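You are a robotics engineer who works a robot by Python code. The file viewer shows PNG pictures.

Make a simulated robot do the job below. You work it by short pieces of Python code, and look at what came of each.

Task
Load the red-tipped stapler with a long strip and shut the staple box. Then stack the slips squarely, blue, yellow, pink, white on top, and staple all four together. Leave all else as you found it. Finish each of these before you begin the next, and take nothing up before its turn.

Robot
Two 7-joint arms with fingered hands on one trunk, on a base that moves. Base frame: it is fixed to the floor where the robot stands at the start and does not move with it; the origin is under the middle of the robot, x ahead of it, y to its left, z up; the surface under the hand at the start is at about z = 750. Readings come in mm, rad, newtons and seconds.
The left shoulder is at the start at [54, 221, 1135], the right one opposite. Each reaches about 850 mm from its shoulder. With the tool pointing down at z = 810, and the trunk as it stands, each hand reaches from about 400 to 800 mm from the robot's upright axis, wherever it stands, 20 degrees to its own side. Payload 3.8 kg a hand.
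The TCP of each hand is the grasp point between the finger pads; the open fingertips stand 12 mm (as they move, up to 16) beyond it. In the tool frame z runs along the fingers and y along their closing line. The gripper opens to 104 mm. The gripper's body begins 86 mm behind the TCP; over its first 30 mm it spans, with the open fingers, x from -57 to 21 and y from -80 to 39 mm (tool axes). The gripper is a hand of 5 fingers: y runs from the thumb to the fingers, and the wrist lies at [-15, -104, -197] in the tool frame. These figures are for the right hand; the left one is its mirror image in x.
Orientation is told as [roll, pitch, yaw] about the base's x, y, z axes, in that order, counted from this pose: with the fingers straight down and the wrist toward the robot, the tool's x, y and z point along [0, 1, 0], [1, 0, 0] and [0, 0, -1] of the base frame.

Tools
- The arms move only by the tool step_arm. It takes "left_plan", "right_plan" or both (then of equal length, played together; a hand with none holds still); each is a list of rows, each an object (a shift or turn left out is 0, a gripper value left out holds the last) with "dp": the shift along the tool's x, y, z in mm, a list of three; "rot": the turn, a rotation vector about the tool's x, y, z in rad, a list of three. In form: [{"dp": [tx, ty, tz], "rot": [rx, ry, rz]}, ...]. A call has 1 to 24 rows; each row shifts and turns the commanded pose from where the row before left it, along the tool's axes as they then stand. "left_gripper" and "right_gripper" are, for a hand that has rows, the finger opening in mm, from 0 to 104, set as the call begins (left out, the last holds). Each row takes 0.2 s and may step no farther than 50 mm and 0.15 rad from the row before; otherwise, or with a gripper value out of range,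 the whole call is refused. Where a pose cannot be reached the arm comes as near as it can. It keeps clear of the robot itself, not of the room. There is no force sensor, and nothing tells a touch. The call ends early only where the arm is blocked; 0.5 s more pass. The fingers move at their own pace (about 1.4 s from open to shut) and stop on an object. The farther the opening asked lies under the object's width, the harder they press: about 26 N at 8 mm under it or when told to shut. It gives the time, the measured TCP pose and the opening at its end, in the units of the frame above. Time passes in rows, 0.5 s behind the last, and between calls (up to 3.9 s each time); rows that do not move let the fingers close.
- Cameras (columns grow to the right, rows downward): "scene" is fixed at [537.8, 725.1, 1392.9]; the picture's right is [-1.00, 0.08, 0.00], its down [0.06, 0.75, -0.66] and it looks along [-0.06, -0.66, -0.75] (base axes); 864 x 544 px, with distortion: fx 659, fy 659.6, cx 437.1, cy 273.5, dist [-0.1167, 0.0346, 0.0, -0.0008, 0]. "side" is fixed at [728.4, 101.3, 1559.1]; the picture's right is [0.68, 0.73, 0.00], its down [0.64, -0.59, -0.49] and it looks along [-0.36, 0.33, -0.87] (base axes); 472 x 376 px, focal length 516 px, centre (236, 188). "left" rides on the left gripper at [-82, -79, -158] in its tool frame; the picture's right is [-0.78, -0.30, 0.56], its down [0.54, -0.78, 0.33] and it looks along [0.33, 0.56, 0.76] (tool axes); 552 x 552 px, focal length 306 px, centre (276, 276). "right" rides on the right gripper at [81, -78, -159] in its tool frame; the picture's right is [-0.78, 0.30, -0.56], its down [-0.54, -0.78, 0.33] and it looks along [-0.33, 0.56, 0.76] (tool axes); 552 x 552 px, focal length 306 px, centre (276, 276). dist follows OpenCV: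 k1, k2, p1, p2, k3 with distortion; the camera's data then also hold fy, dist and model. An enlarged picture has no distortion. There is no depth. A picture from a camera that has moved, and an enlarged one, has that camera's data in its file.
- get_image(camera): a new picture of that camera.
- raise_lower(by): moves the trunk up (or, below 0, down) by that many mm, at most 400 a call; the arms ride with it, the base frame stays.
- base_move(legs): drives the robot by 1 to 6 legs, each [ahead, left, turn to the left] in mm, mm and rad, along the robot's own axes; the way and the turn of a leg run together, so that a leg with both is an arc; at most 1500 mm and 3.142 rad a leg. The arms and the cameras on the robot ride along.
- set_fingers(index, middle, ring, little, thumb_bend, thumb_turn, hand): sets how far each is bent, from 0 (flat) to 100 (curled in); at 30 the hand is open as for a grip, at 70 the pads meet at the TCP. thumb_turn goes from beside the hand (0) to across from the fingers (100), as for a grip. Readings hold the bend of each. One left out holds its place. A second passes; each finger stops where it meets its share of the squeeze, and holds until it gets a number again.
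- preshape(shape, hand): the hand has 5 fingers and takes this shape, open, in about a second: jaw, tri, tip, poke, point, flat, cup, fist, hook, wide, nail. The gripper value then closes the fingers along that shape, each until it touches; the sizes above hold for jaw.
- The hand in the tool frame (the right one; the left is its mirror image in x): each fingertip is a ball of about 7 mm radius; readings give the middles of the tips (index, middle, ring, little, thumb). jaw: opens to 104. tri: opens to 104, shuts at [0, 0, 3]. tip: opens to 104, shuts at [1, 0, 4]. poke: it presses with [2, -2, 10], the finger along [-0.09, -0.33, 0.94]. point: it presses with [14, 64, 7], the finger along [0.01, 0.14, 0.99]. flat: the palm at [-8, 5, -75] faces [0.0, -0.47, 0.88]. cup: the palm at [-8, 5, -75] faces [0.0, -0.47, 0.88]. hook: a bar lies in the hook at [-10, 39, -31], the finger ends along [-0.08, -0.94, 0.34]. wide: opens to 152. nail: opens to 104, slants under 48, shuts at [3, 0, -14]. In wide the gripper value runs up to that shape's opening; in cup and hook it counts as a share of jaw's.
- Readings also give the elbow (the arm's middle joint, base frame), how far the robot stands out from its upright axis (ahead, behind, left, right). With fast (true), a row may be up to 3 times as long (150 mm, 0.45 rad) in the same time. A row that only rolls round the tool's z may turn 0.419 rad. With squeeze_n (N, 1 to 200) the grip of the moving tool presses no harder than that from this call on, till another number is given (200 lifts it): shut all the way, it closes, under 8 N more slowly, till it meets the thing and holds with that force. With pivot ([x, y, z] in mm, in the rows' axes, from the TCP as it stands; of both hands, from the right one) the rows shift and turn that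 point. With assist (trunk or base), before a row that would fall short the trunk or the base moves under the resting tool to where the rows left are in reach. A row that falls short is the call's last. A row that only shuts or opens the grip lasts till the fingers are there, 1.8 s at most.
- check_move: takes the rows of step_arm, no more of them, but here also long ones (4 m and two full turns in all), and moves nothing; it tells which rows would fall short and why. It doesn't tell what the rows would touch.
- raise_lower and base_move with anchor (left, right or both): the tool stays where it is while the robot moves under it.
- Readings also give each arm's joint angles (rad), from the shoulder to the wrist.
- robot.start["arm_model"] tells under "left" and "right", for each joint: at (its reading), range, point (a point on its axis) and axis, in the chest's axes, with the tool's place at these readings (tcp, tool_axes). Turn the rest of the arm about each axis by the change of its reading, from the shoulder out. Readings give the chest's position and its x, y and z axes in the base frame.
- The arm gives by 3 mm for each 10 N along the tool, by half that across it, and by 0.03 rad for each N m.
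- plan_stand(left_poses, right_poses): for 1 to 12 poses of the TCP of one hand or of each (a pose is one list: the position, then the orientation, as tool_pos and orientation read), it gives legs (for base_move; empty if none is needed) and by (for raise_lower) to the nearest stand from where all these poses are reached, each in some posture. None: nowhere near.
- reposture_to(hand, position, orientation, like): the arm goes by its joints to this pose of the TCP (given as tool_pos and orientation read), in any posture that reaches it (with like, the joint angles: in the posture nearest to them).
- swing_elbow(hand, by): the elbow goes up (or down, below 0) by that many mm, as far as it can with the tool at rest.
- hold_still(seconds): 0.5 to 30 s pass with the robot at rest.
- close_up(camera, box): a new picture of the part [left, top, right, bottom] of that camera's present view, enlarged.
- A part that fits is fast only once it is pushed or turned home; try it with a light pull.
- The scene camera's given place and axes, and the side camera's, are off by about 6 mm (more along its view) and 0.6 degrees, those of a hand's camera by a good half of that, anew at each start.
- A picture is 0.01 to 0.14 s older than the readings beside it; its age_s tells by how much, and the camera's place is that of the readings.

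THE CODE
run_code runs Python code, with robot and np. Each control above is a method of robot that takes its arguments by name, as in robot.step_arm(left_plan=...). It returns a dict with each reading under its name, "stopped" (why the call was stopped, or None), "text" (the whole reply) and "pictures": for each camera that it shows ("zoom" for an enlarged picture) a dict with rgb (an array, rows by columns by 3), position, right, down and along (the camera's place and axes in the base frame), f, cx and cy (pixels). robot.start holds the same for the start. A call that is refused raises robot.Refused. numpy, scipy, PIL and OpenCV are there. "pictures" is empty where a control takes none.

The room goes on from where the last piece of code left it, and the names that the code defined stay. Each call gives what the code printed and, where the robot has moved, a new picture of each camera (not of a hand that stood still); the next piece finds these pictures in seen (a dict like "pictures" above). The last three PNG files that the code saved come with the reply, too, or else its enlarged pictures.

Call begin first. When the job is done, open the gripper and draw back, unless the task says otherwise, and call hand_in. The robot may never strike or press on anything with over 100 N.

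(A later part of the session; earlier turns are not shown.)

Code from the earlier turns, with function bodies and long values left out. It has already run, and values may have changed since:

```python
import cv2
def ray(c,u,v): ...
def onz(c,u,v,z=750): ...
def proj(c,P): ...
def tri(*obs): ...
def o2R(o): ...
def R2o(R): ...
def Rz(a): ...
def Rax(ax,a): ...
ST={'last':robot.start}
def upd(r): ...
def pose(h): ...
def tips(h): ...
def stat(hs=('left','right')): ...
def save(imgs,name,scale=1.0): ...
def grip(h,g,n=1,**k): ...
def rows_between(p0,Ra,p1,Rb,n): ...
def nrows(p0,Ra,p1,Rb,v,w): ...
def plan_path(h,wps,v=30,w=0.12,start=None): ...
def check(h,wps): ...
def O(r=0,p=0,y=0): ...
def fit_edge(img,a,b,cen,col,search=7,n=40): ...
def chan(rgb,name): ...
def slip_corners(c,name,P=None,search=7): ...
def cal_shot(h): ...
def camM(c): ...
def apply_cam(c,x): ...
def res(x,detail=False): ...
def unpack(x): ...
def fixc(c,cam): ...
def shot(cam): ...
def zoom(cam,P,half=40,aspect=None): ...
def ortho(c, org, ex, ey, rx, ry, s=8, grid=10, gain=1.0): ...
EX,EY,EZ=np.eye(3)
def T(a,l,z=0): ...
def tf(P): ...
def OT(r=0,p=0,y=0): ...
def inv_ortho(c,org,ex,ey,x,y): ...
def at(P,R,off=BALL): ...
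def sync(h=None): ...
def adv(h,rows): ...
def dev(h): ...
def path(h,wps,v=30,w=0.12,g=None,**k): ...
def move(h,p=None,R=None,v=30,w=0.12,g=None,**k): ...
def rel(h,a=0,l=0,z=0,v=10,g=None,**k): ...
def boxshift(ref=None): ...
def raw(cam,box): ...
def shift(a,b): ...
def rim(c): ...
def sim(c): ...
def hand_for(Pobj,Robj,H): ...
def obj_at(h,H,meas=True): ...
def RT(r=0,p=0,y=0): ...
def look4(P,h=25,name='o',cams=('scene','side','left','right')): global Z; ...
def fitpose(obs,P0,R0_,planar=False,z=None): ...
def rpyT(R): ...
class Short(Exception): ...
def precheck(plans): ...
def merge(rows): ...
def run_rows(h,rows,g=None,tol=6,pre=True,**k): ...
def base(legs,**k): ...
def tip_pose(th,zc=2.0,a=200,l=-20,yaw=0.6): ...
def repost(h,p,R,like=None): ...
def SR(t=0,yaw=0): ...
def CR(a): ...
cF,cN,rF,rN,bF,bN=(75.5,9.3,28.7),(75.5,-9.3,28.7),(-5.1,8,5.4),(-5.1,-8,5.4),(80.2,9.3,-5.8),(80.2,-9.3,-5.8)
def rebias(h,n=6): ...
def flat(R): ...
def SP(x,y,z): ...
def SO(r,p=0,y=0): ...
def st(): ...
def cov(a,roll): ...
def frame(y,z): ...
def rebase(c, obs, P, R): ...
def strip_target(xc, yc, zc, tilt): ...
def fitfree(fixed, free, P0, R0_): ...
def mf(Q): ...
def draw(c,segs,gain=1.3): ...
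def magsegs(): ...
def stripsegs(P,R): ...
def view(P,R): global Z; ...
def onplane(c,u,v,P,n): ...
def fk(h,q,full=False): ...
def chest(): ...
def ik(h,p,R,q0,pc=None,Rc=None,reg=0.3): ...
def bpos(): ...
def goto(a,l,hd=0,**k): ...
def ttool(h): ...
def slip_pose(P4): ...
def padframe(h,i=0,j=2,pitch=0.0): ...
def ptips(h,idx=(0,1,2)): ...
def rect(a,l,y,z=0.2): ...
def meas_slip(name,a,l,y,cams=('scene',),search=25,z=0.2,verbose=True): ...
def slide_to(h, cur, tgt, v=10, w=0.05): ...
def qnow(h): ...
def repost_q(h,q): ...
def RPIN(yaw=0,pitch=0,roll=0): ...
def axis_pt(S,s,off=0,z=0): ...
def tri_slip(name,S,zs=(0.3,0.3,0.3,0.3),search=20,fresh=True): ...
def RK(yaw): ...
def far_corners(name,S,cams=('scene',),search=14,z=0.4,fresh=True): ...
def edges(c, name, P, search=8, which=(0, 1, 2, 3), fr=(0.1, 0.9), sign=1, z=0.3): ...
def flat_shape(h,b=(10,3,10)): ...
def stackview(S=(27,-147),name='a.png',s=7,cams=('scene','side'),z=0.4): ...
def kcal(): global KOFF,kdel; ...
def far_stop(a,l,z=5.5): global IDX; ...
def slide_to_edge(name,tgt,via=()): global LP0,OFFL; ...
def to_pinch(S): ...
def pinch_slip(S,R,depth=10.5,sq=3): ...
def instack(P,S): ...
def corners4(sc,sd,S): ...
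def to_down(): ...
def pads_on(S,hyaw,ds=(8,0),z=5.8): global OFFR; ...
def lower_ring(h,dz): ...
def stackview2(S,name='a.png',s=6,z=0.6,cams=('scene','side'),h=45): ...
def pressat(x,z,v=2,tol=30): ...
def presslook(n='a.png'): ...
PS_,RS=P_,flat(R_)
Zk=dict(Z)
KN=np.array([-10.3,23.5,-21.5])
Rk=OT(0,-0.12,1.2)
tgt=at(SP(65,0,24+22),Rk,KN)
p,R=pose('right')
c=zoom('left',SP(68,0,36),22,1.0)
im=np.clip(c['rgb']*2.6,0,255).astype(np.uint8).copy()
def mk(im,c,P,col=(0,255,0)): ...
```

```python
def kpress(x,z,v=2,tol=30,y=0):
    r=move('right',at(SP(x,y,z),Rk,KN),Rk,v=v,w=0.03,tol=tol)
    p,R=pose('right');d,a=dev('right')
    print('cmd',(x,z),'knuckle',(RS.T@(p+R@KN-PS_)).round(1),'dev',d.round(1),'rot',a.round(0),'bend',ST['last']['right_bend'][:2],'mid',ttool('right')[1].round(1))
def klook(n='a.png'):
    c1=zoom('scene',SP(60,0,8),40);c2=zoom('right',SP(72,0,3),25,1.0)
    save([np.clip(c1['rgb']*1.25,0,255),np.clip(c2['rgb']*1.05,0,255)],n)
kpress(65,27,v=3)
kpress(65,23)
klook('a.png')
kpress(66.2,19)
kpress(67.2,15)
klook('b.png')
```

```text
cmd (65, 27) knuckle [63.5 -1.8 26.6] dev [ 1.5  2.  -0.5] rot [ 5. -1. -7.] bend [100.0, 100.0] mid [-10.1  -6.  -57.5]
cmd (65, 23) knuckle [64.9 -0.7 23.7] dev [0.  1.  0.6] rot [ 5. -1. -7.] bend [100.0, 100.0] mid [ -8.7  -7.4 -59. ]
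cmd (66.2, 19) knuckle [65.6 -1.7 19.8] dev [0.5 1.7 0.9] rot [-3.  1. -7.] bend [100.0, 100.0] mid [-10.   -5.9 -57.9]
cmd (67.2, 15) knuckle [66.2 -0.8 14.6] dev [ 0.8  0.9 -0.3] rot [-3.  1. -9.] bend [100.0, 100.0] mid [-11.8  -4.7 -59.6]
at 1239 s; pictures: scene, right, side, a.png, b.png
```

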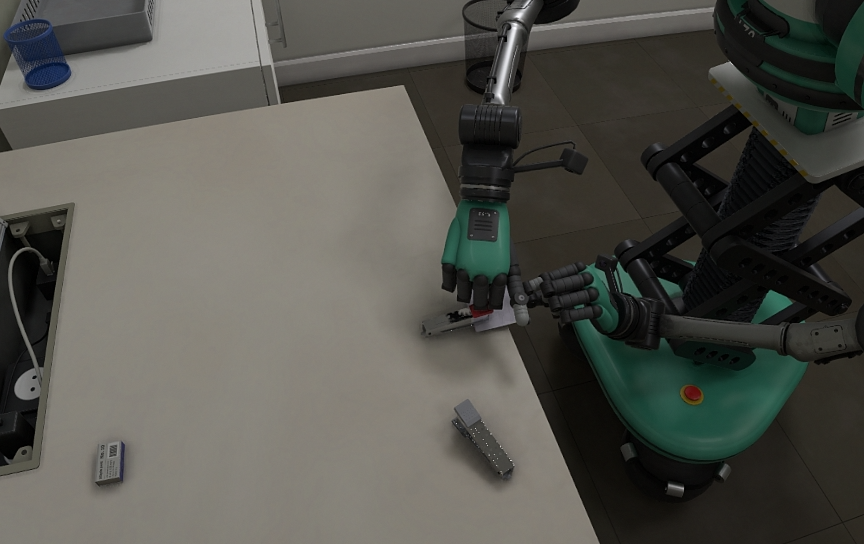

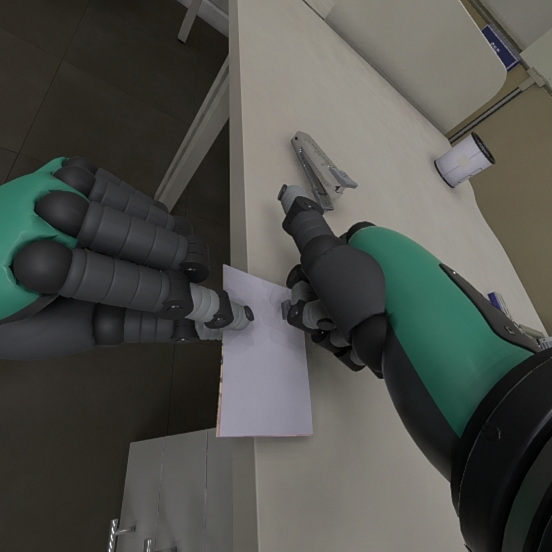

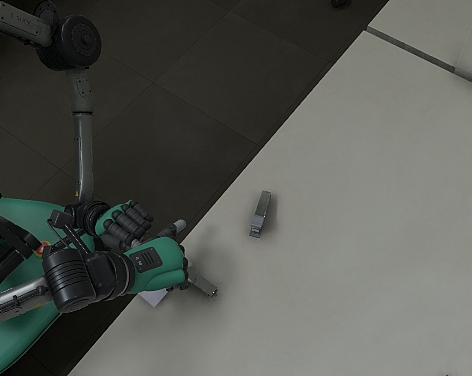

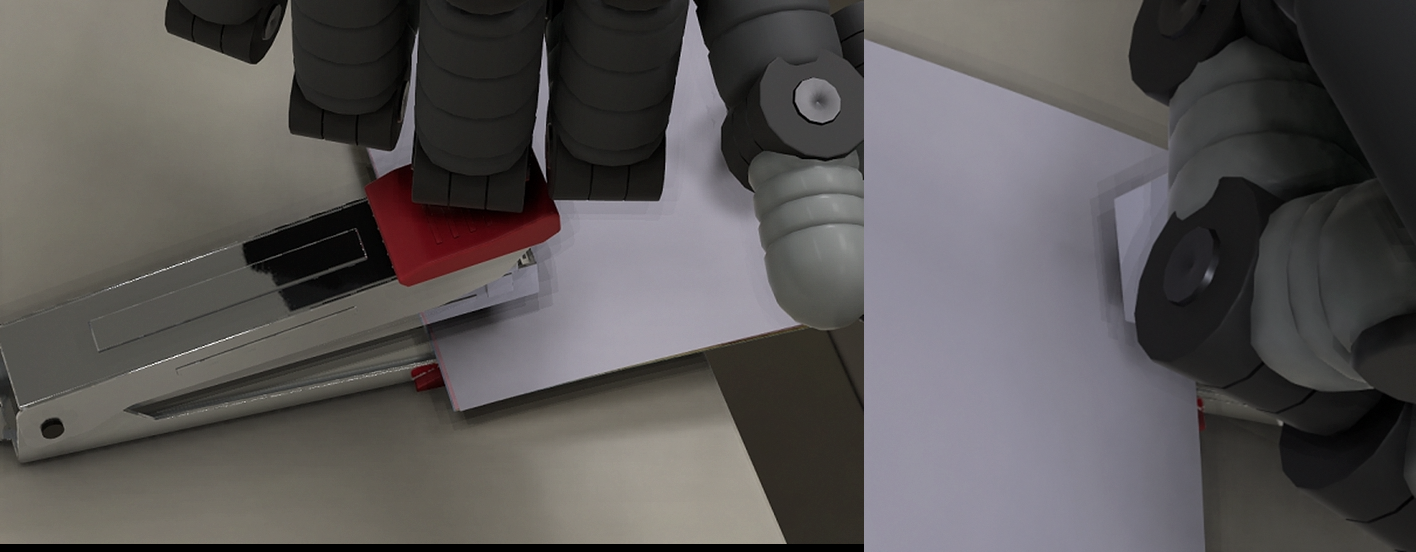

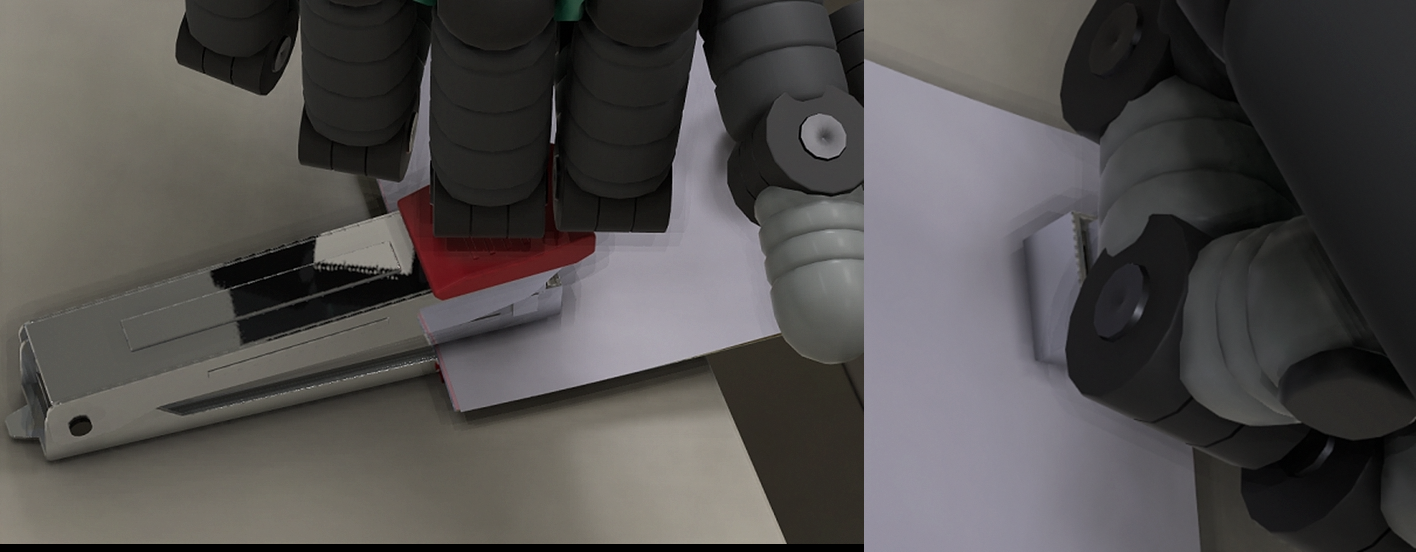

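```python
kpress(67.6,12)
kpress(68,9)
klook('a.png')
```

```text
cmd (67.6, 12) knuckle [66.6 -2.3 13.5] dev [1.  2.5 1.4] rot [ 4. -5. -7.] bend [100.0, 100.0] mid [ -9.5  -6.5 -59.6]
cmd (68, 9) knuckle [68.6 -0.6 11.9] dev [-0.5  0.9  2.7] rot [ 6. -9. -8.] bend [100.0, 98.0] mid [ -6.6  -7.8 -53.6]
at 1241 s; pictures: scene, side, a.png
```

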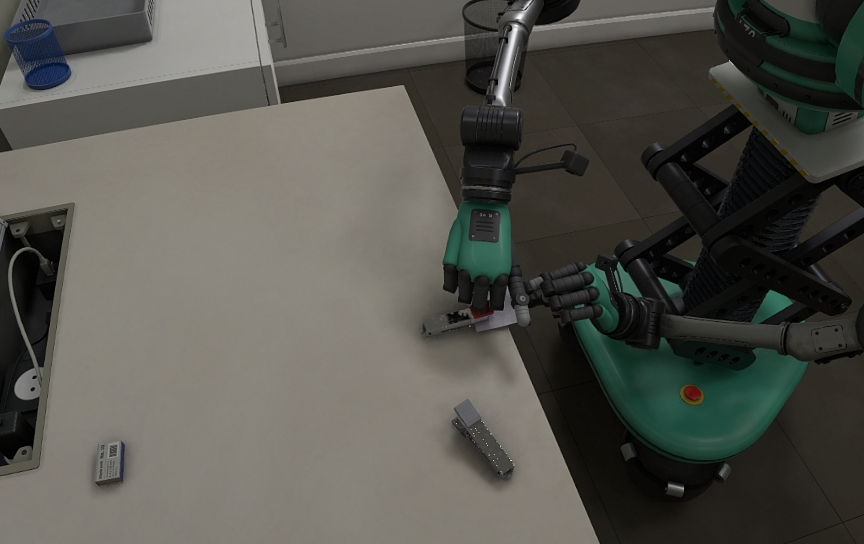

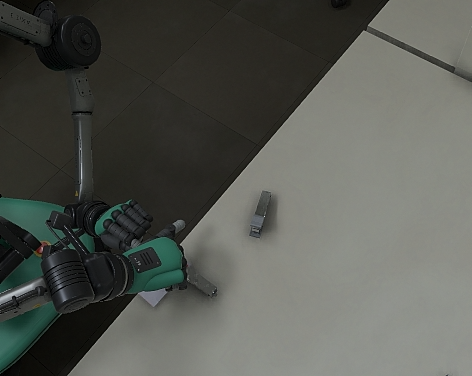

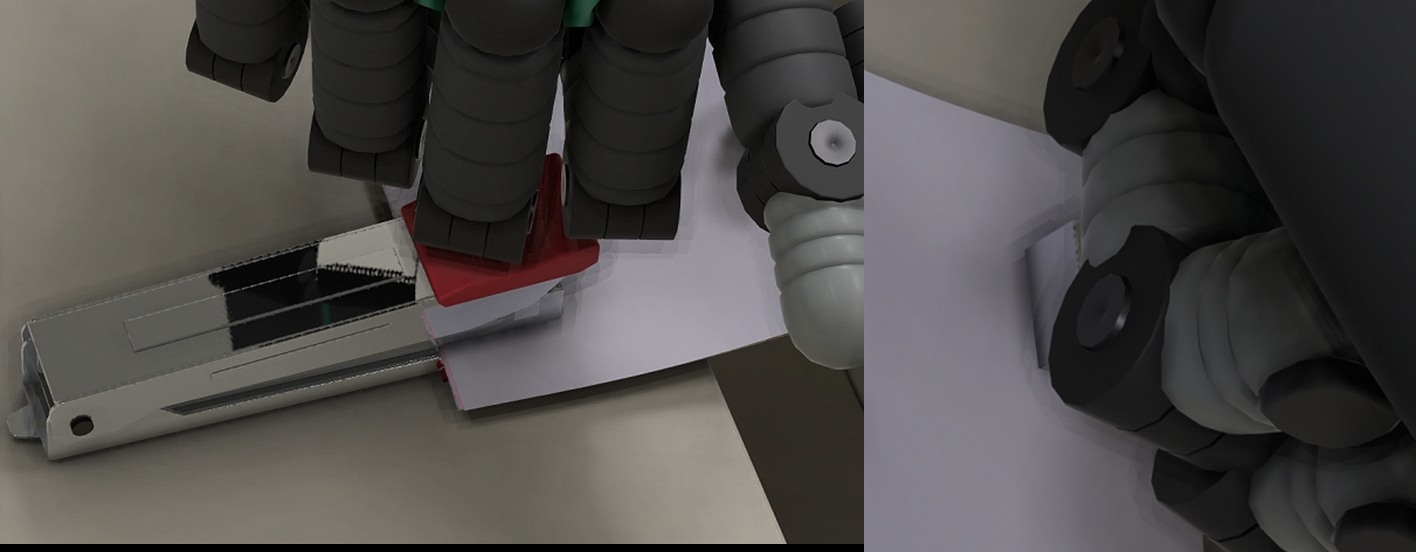

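```python
kpress(66,9,v=1)
kpress(64,9,v=1)
klook('a.png')
kpress(63.5,6,v=1.5)
klook('b.png')
```

```text
right off by [1.28 1.11 4.1 ] [ 4.71 -7.17 -5.32]
cmd (66, 9) knuckle [64.8 -0.9 13.3] dev [1.3 1.1 4.1] rot [ 5. -7. -5.] bend [100.0, 99.0] mid [ -7.4  -8.1 -55.1]
right off by [0.02 2.91 4.2 ] [ 4.87 -4.03 -2.95]
cmd (64, 9) knuckle [64.  -2.7 13.3] dev [0.  2.9 4.2] rot [ 5. -4. -3.] bend [100.0, 100.0] mid [ -8.2 -11.6 -58.7]
right off by [0.13 3.51 7.2 ] [ 5.44 -5.32 -4.07]
cmd (63.5, 6) knuckle [63.4 -3.3 13.4] dev [0.1 3.5 7.2] rot [ 5. -5. -4.] bend [100.0, 100.0] mid [ -9.1 -10.8 -58. ]
at 1244 s; pictures: scene, right, side, a.png, b.png
```

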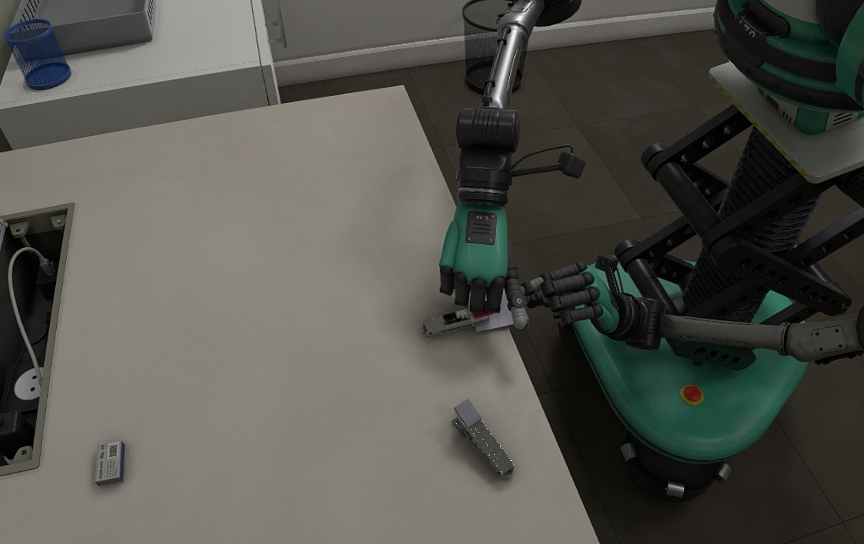

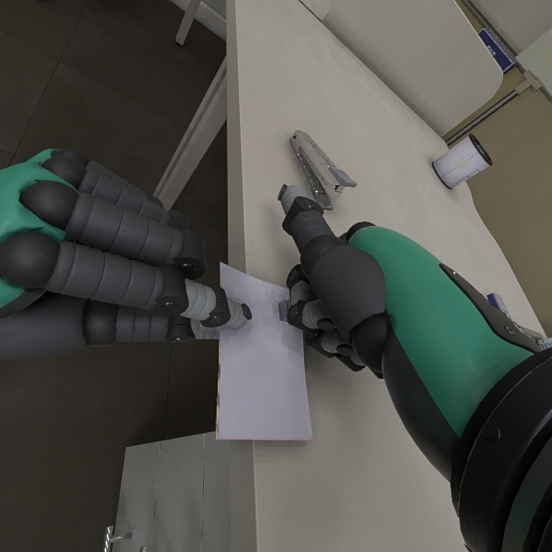

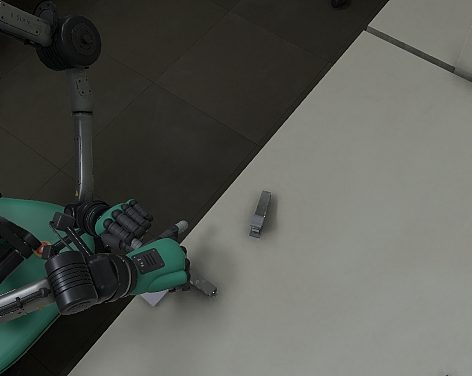

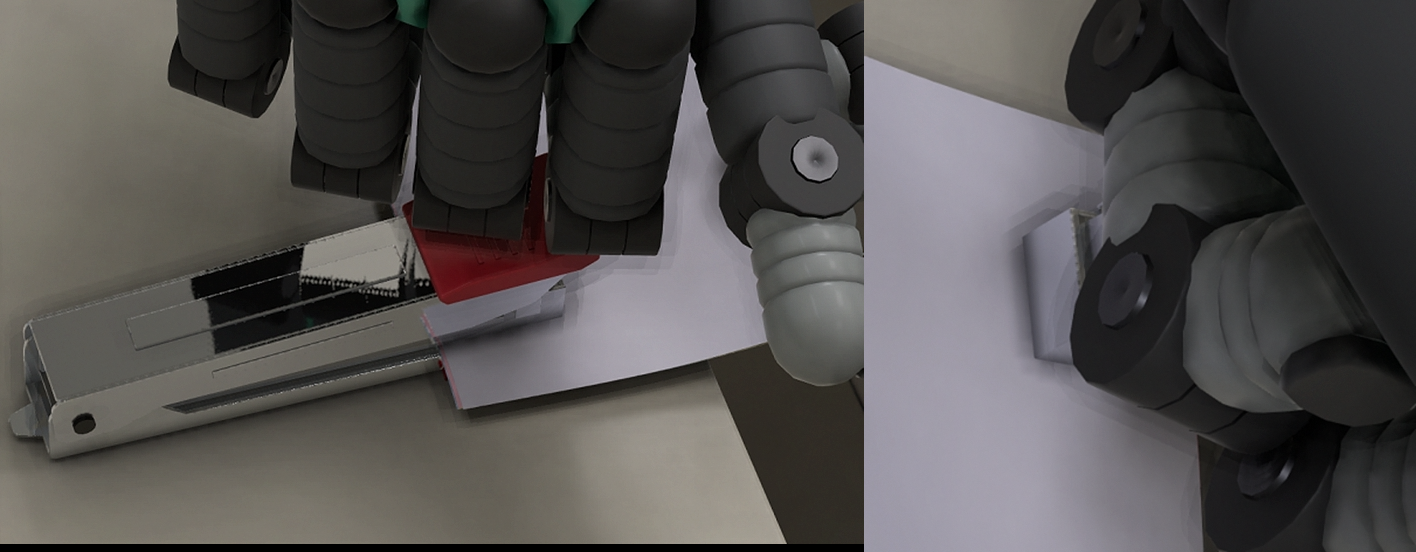

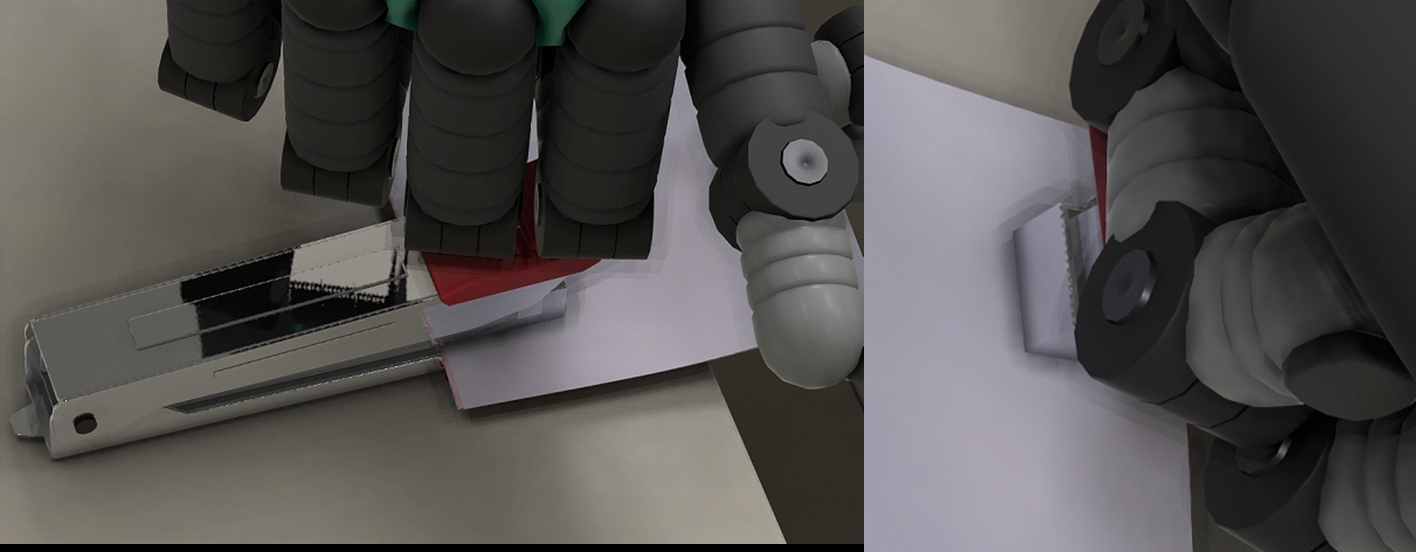

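```python
kpress(63.5,3,v=1.5,y=2)
klook('a.png')
```

```text
right off by [1.09 1.78 7.7 ] [ 17.01 -14.14  -7.61]
cmd (63.5, 3) knuckle [62.6  0.8 11.2] dev [1.1 1.8 7.7] rot [ 17. -14.  -8.] bend [100.0, 98.0] mid [ -9.5  -9.2 -55.5]
at 1245 s; pictures: scene, right, side, a.png
```

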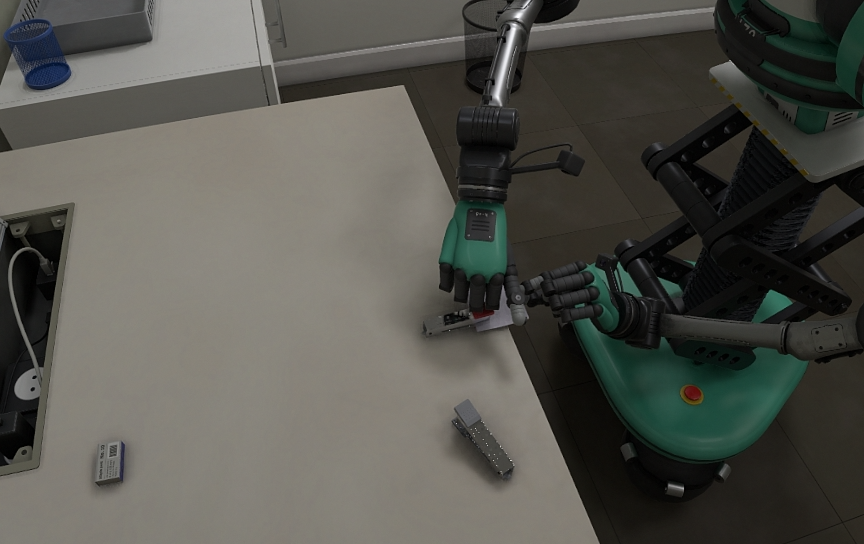

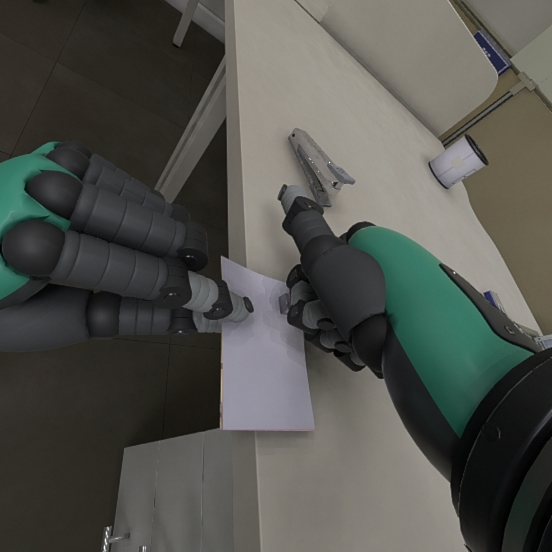

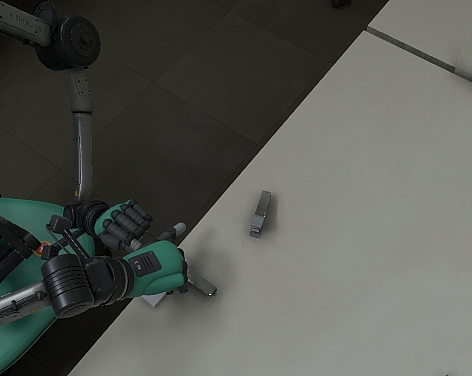

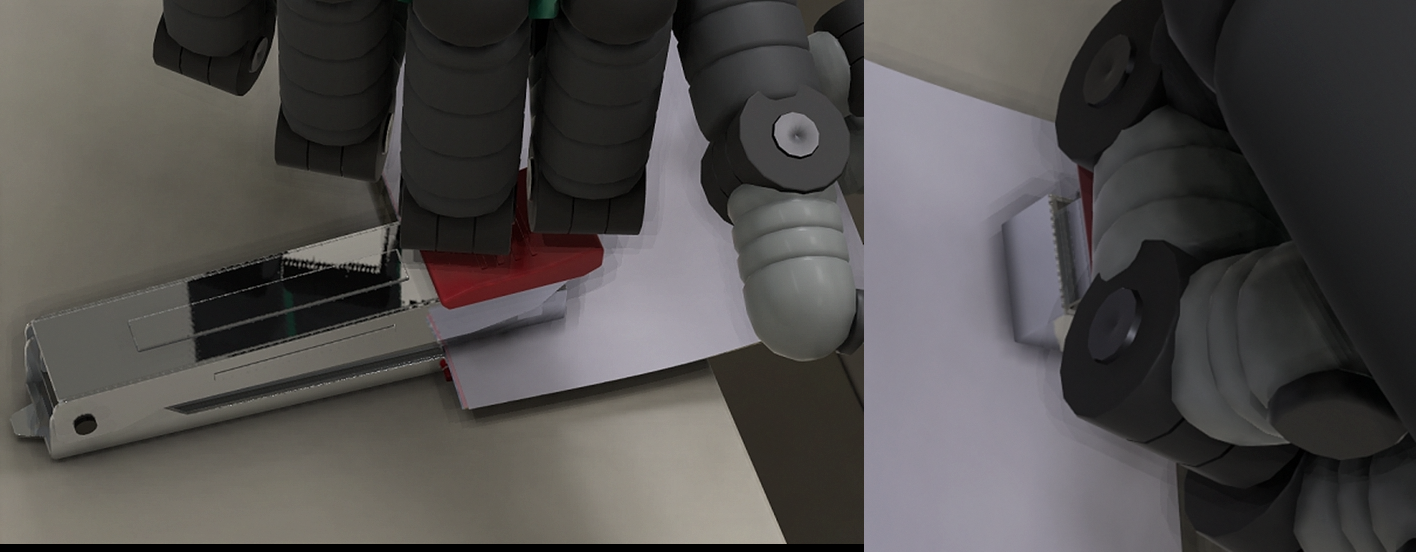

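```python
kpress(64,0,v=1.5,y=1)
klook('a.png')
print(ttool('right')[:2].round(1))
```

```text
right off by [ 1.19 -0.78 11.5 ] [ 20.14 -14.34 -10.49]
cmd (64, 0) knuckle [63.   2.4 12.1] dev [ 1.2 -0.8 11.5] rot [ 20. -14. -10.] bend [100.0, 99.0] mid [-10.9  -7.5 -55.4]
[[  5.6  -5.8 -56.6]
 [-10.9  -7.5 -55.4]]
at 1246 s; pictures: scene, side, a.png
```

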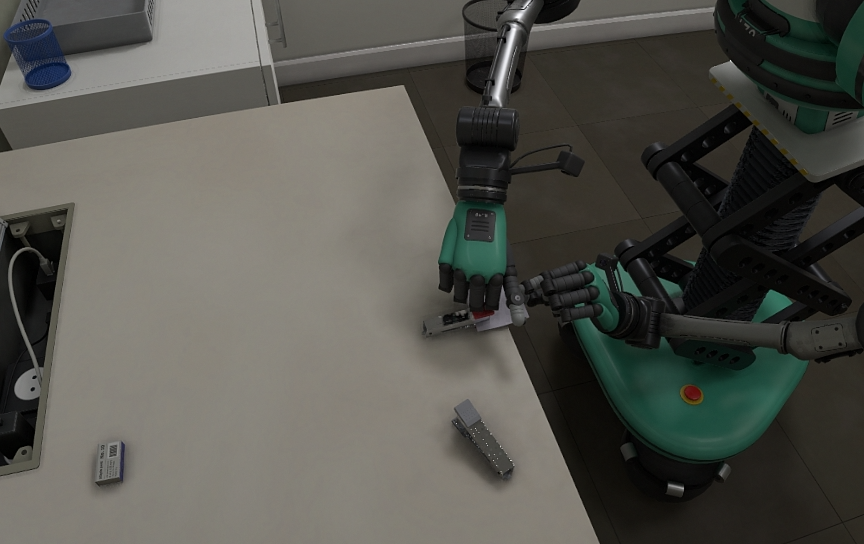

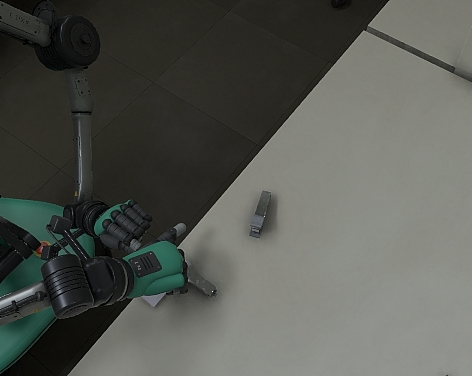

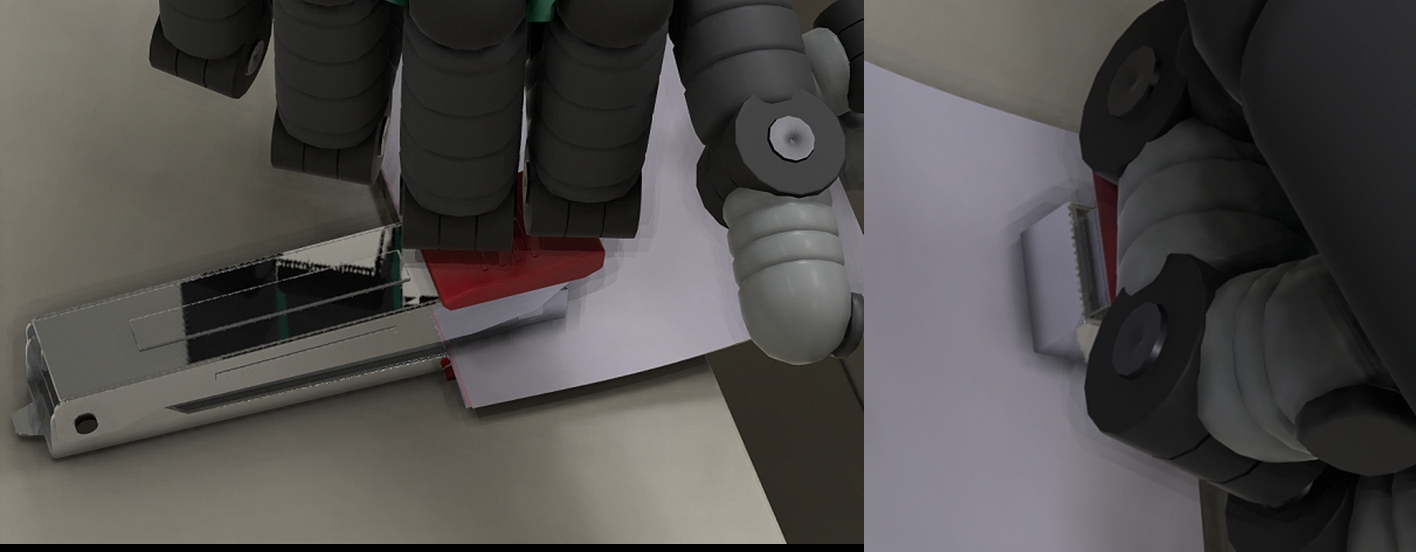

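```python
kpress(64.5,-3,v=1.5,y=0.5)
klook('a.png')
print(ttool('right')[:2].round(1),dev('left'))
```

```text
right off by [ 3.14  1.61 12.4 ] [ 19.78 -15.26 -10.62]
cmd (64.5, -3) knuckle [61.6 -0.5 10. ] dev [ 3.1  1.6 12.4] rot [ 20. -15. -11.] bend [100.0, 100.0] mid [-12.2  -7.8 -57.3]
[[  5.6  -5.8 -56.6]
 [-12.2  -7.8 -57.3]] (array([-2.41, -2.05,  0.95]), array([ 6.56,  4.64, -2.  ]))
at 1247 s; pictures: scene, side, a.png
```

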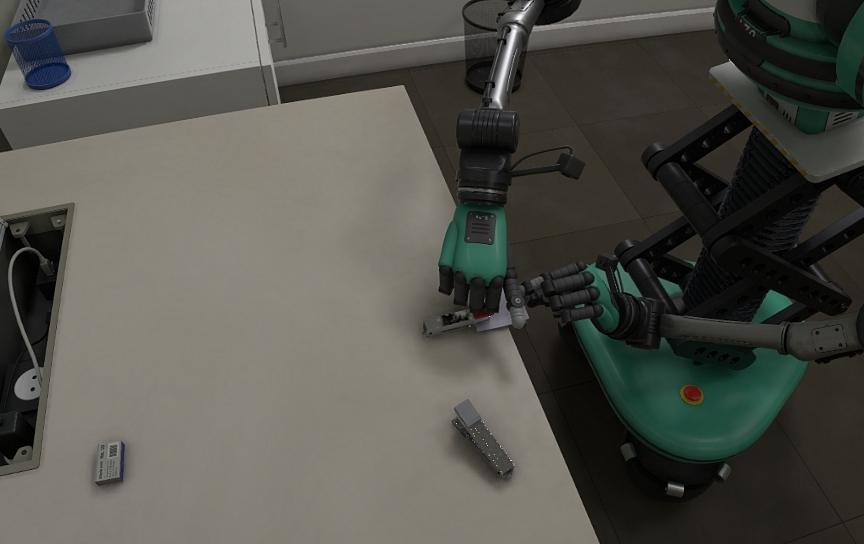

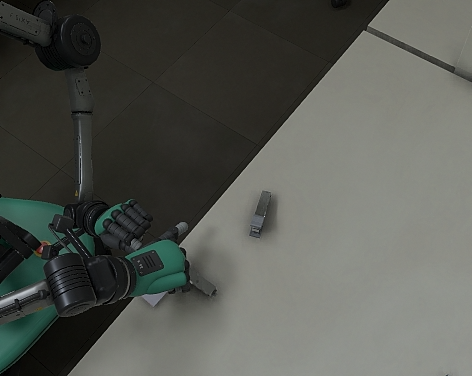

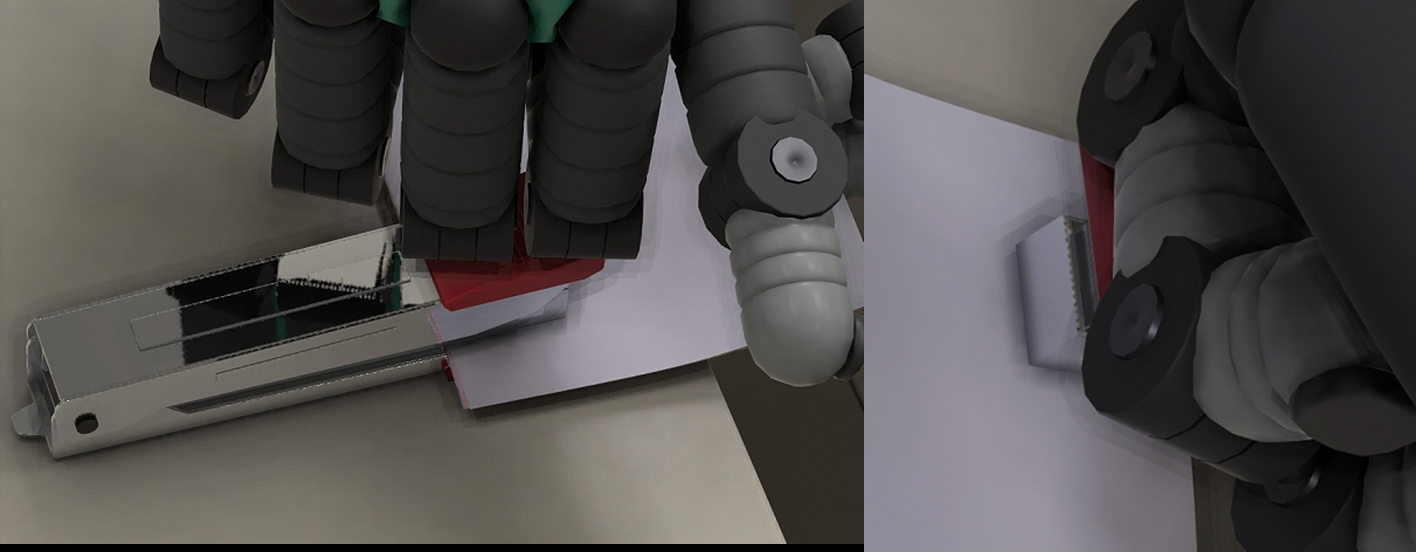

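```python
c=zoom('scene',SP(45,-9,3),50)
im=ortho(c,SP(4.8,-8.6,0),-RS[:,0],EZ,(-90,12),(-14,32),s=12,grid=5,gain=1.5)
save([im[:,::-1]],'a.png')
c2=zoom('left',SP(78,0,8),22,1.0);c3=zoom('right',SP(80,0,-2),14,1.0)
save([np.clip(c2['rgb']*1.8,0,255),np.clip(c3['rgb']*1.3,0,255)],'b.png')
```

```text
at 1247 s; pictures: a.png, b.png
```

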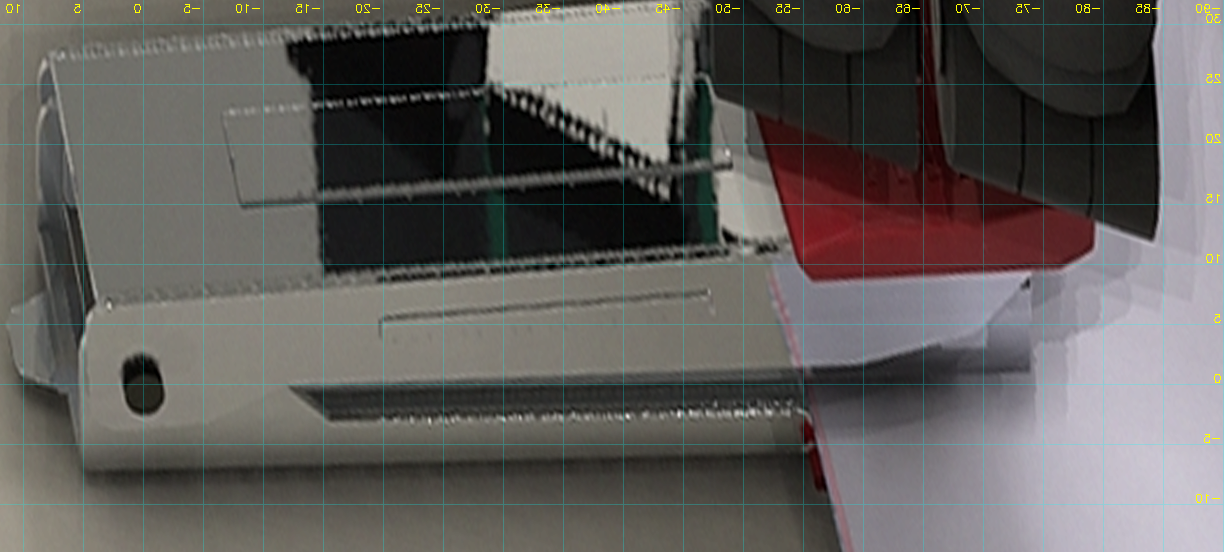

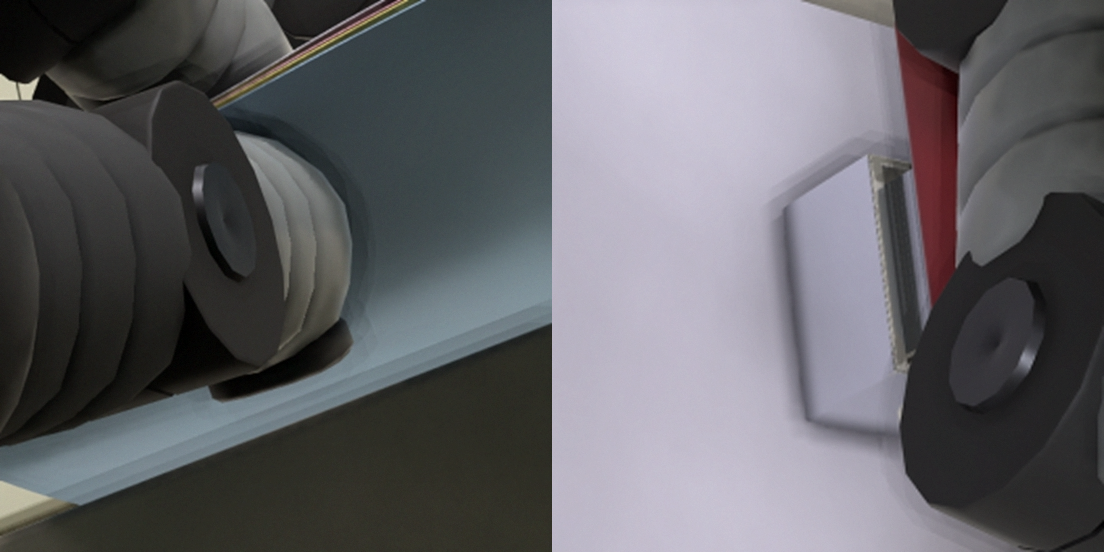

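```python
def capview():
    c=zoom('scene',SP(65,-9,5),25)
    return ortho(c,SP(4.8,-8.6,0),RS[:,0],EZ,(45,90),(-8,20),s=14,grid=5,gain=1.5)
ims=[capview()]
kpress(65,-6,v=1.5,y=0.5);ims.append(capview())
print(ttool('right')[:2].round(1))
save(ims,'b.png')
klook('a.png')
```

```text
right off by [ 2.    4.35 15.  ] [ 22.08 -20.38  -8.17]
cmd (65, -6) knuckle [63.4 -3.2  9.7] dev [ 2.   4.3 15. ] rot [ 22. -20.  -8.] bend [100.0, 100.0] mid [-11.7  -7.5 -57.7]
[[  5.6  -5.8 -56.6]
 [-11.7  -7.5 -57.7]]
at 1248 s; pictures: scene, side, b.png, a.png
```

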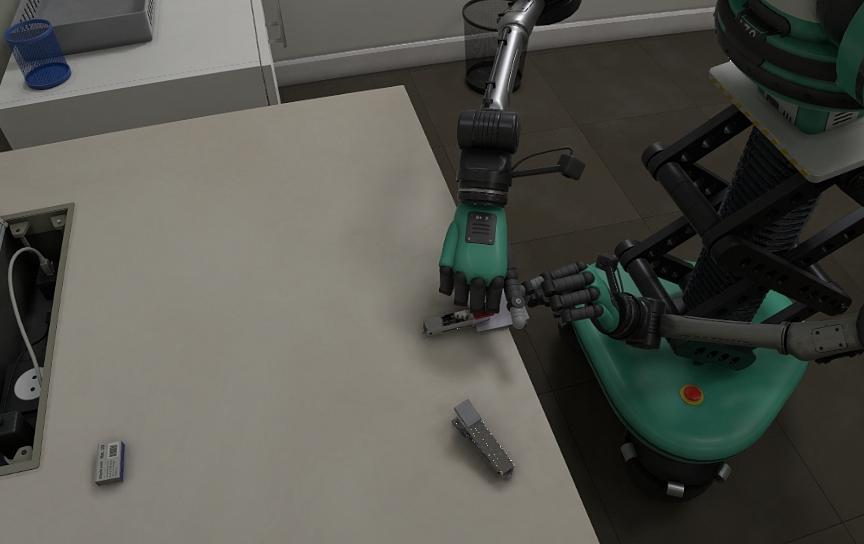

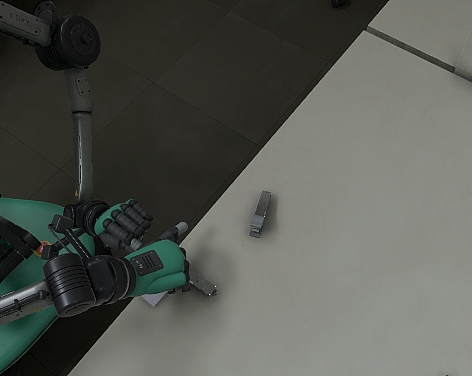

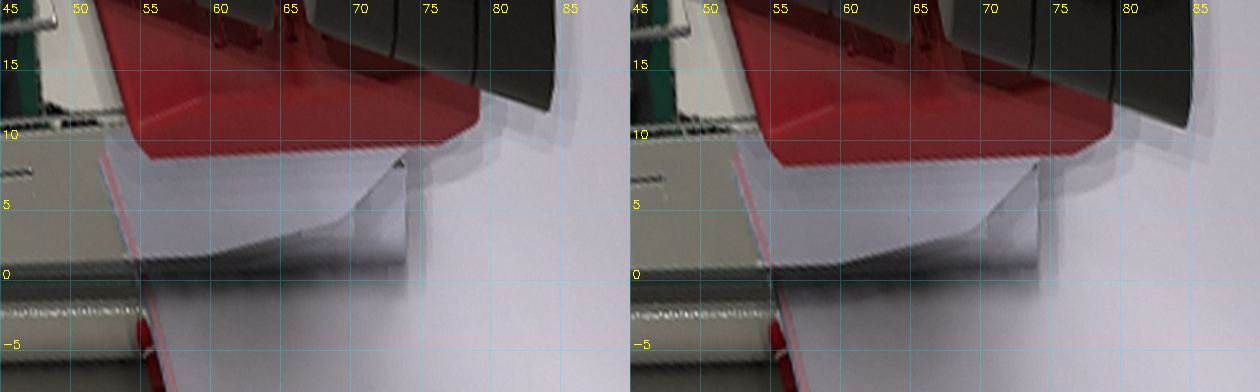

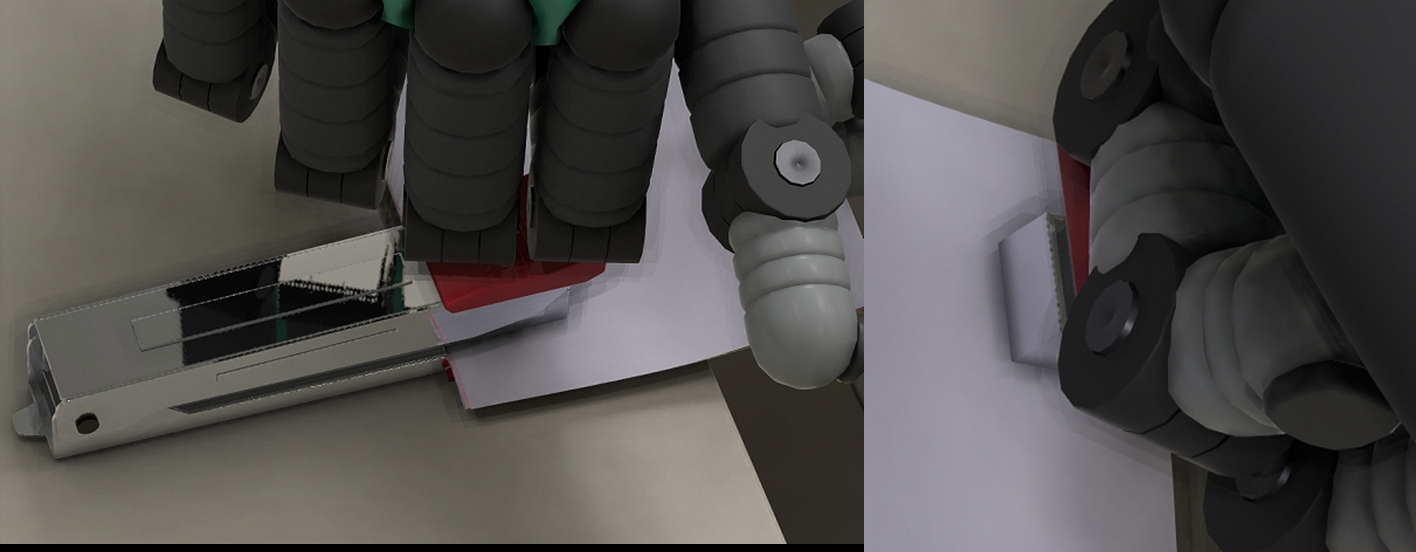

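```python
kpress(65,-9,v=1.5,y=1.5);ims.append(capview())
print(ttool('right')[:2].round(1))
save(ims[-2:],'b.png')
klook('a.png')
```

```text
right off by [ 3.41  2.44 17.8 ] [ 29.2  -29.57 -10.05]
cmd (65, -9) knuckle [62.2 -0.1  9.7] dev [ 3.4  2.4 17.8] rot [ 29. -30. -10.] bend [100.0, 100.0] mid [-10.6  -7.7 -56.3]
[[  5.6  -5.8 -56.6]
 [-10.6  -7.7 -56.3]]
at 1250 s; pictures: scene, side, b.png, a.png
```

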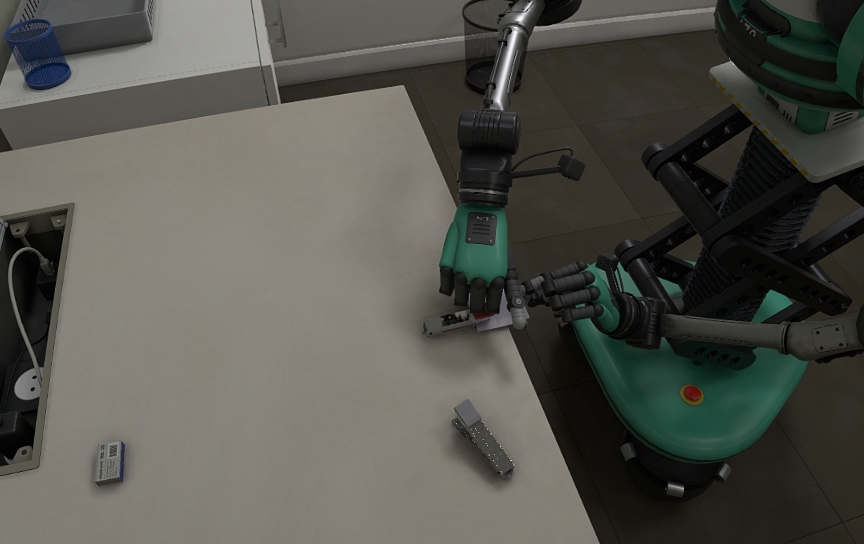

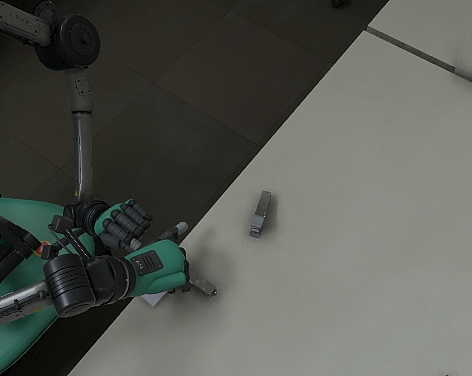

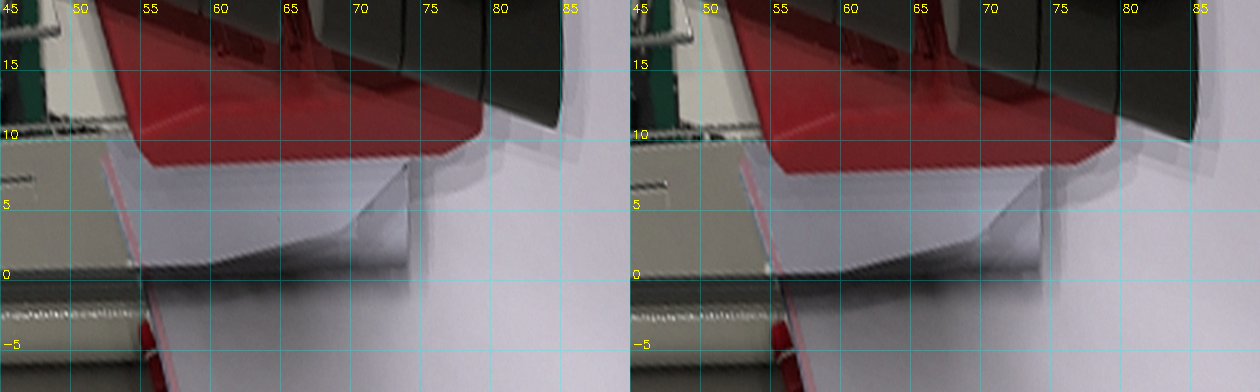

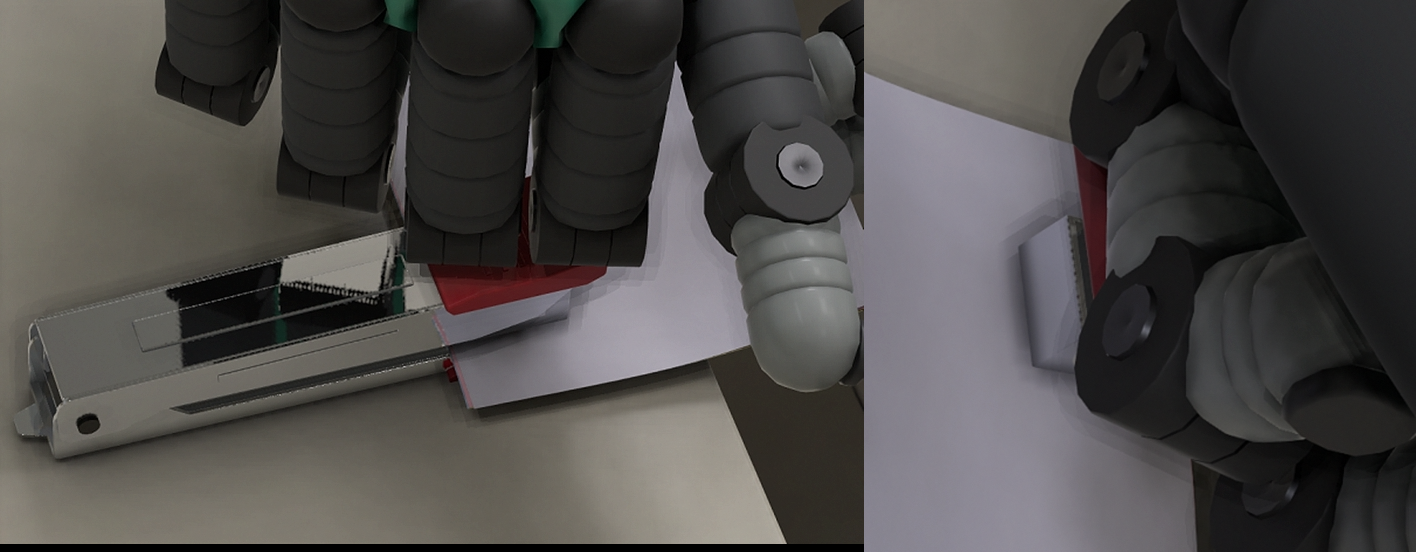

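```python
kpress(65.5,-12,v=1.5,y=2);ims.append(capview())
print(ttool('right')[:2].round(1))
save(ims[-2:],'b.png')
klook('a.png')
```

```text
right off by [ 4.    4.55 20.7 ] [ 32.34 -29.76 -10.94]
cmd (65.5, -12) knuckle [62.1 -1.6  9.7] dev [ 4.   4.6 20.7] rot [ 32. -30. -11.] bend [100.0, 99.0] mid [-12.2  -9.3 -55.1]
[[  5.6  -5.8 -56.6]
 [-12.2  -9.3 -55.1]]
at 1251 s; pictures: scene, side, b.png, a.png
```

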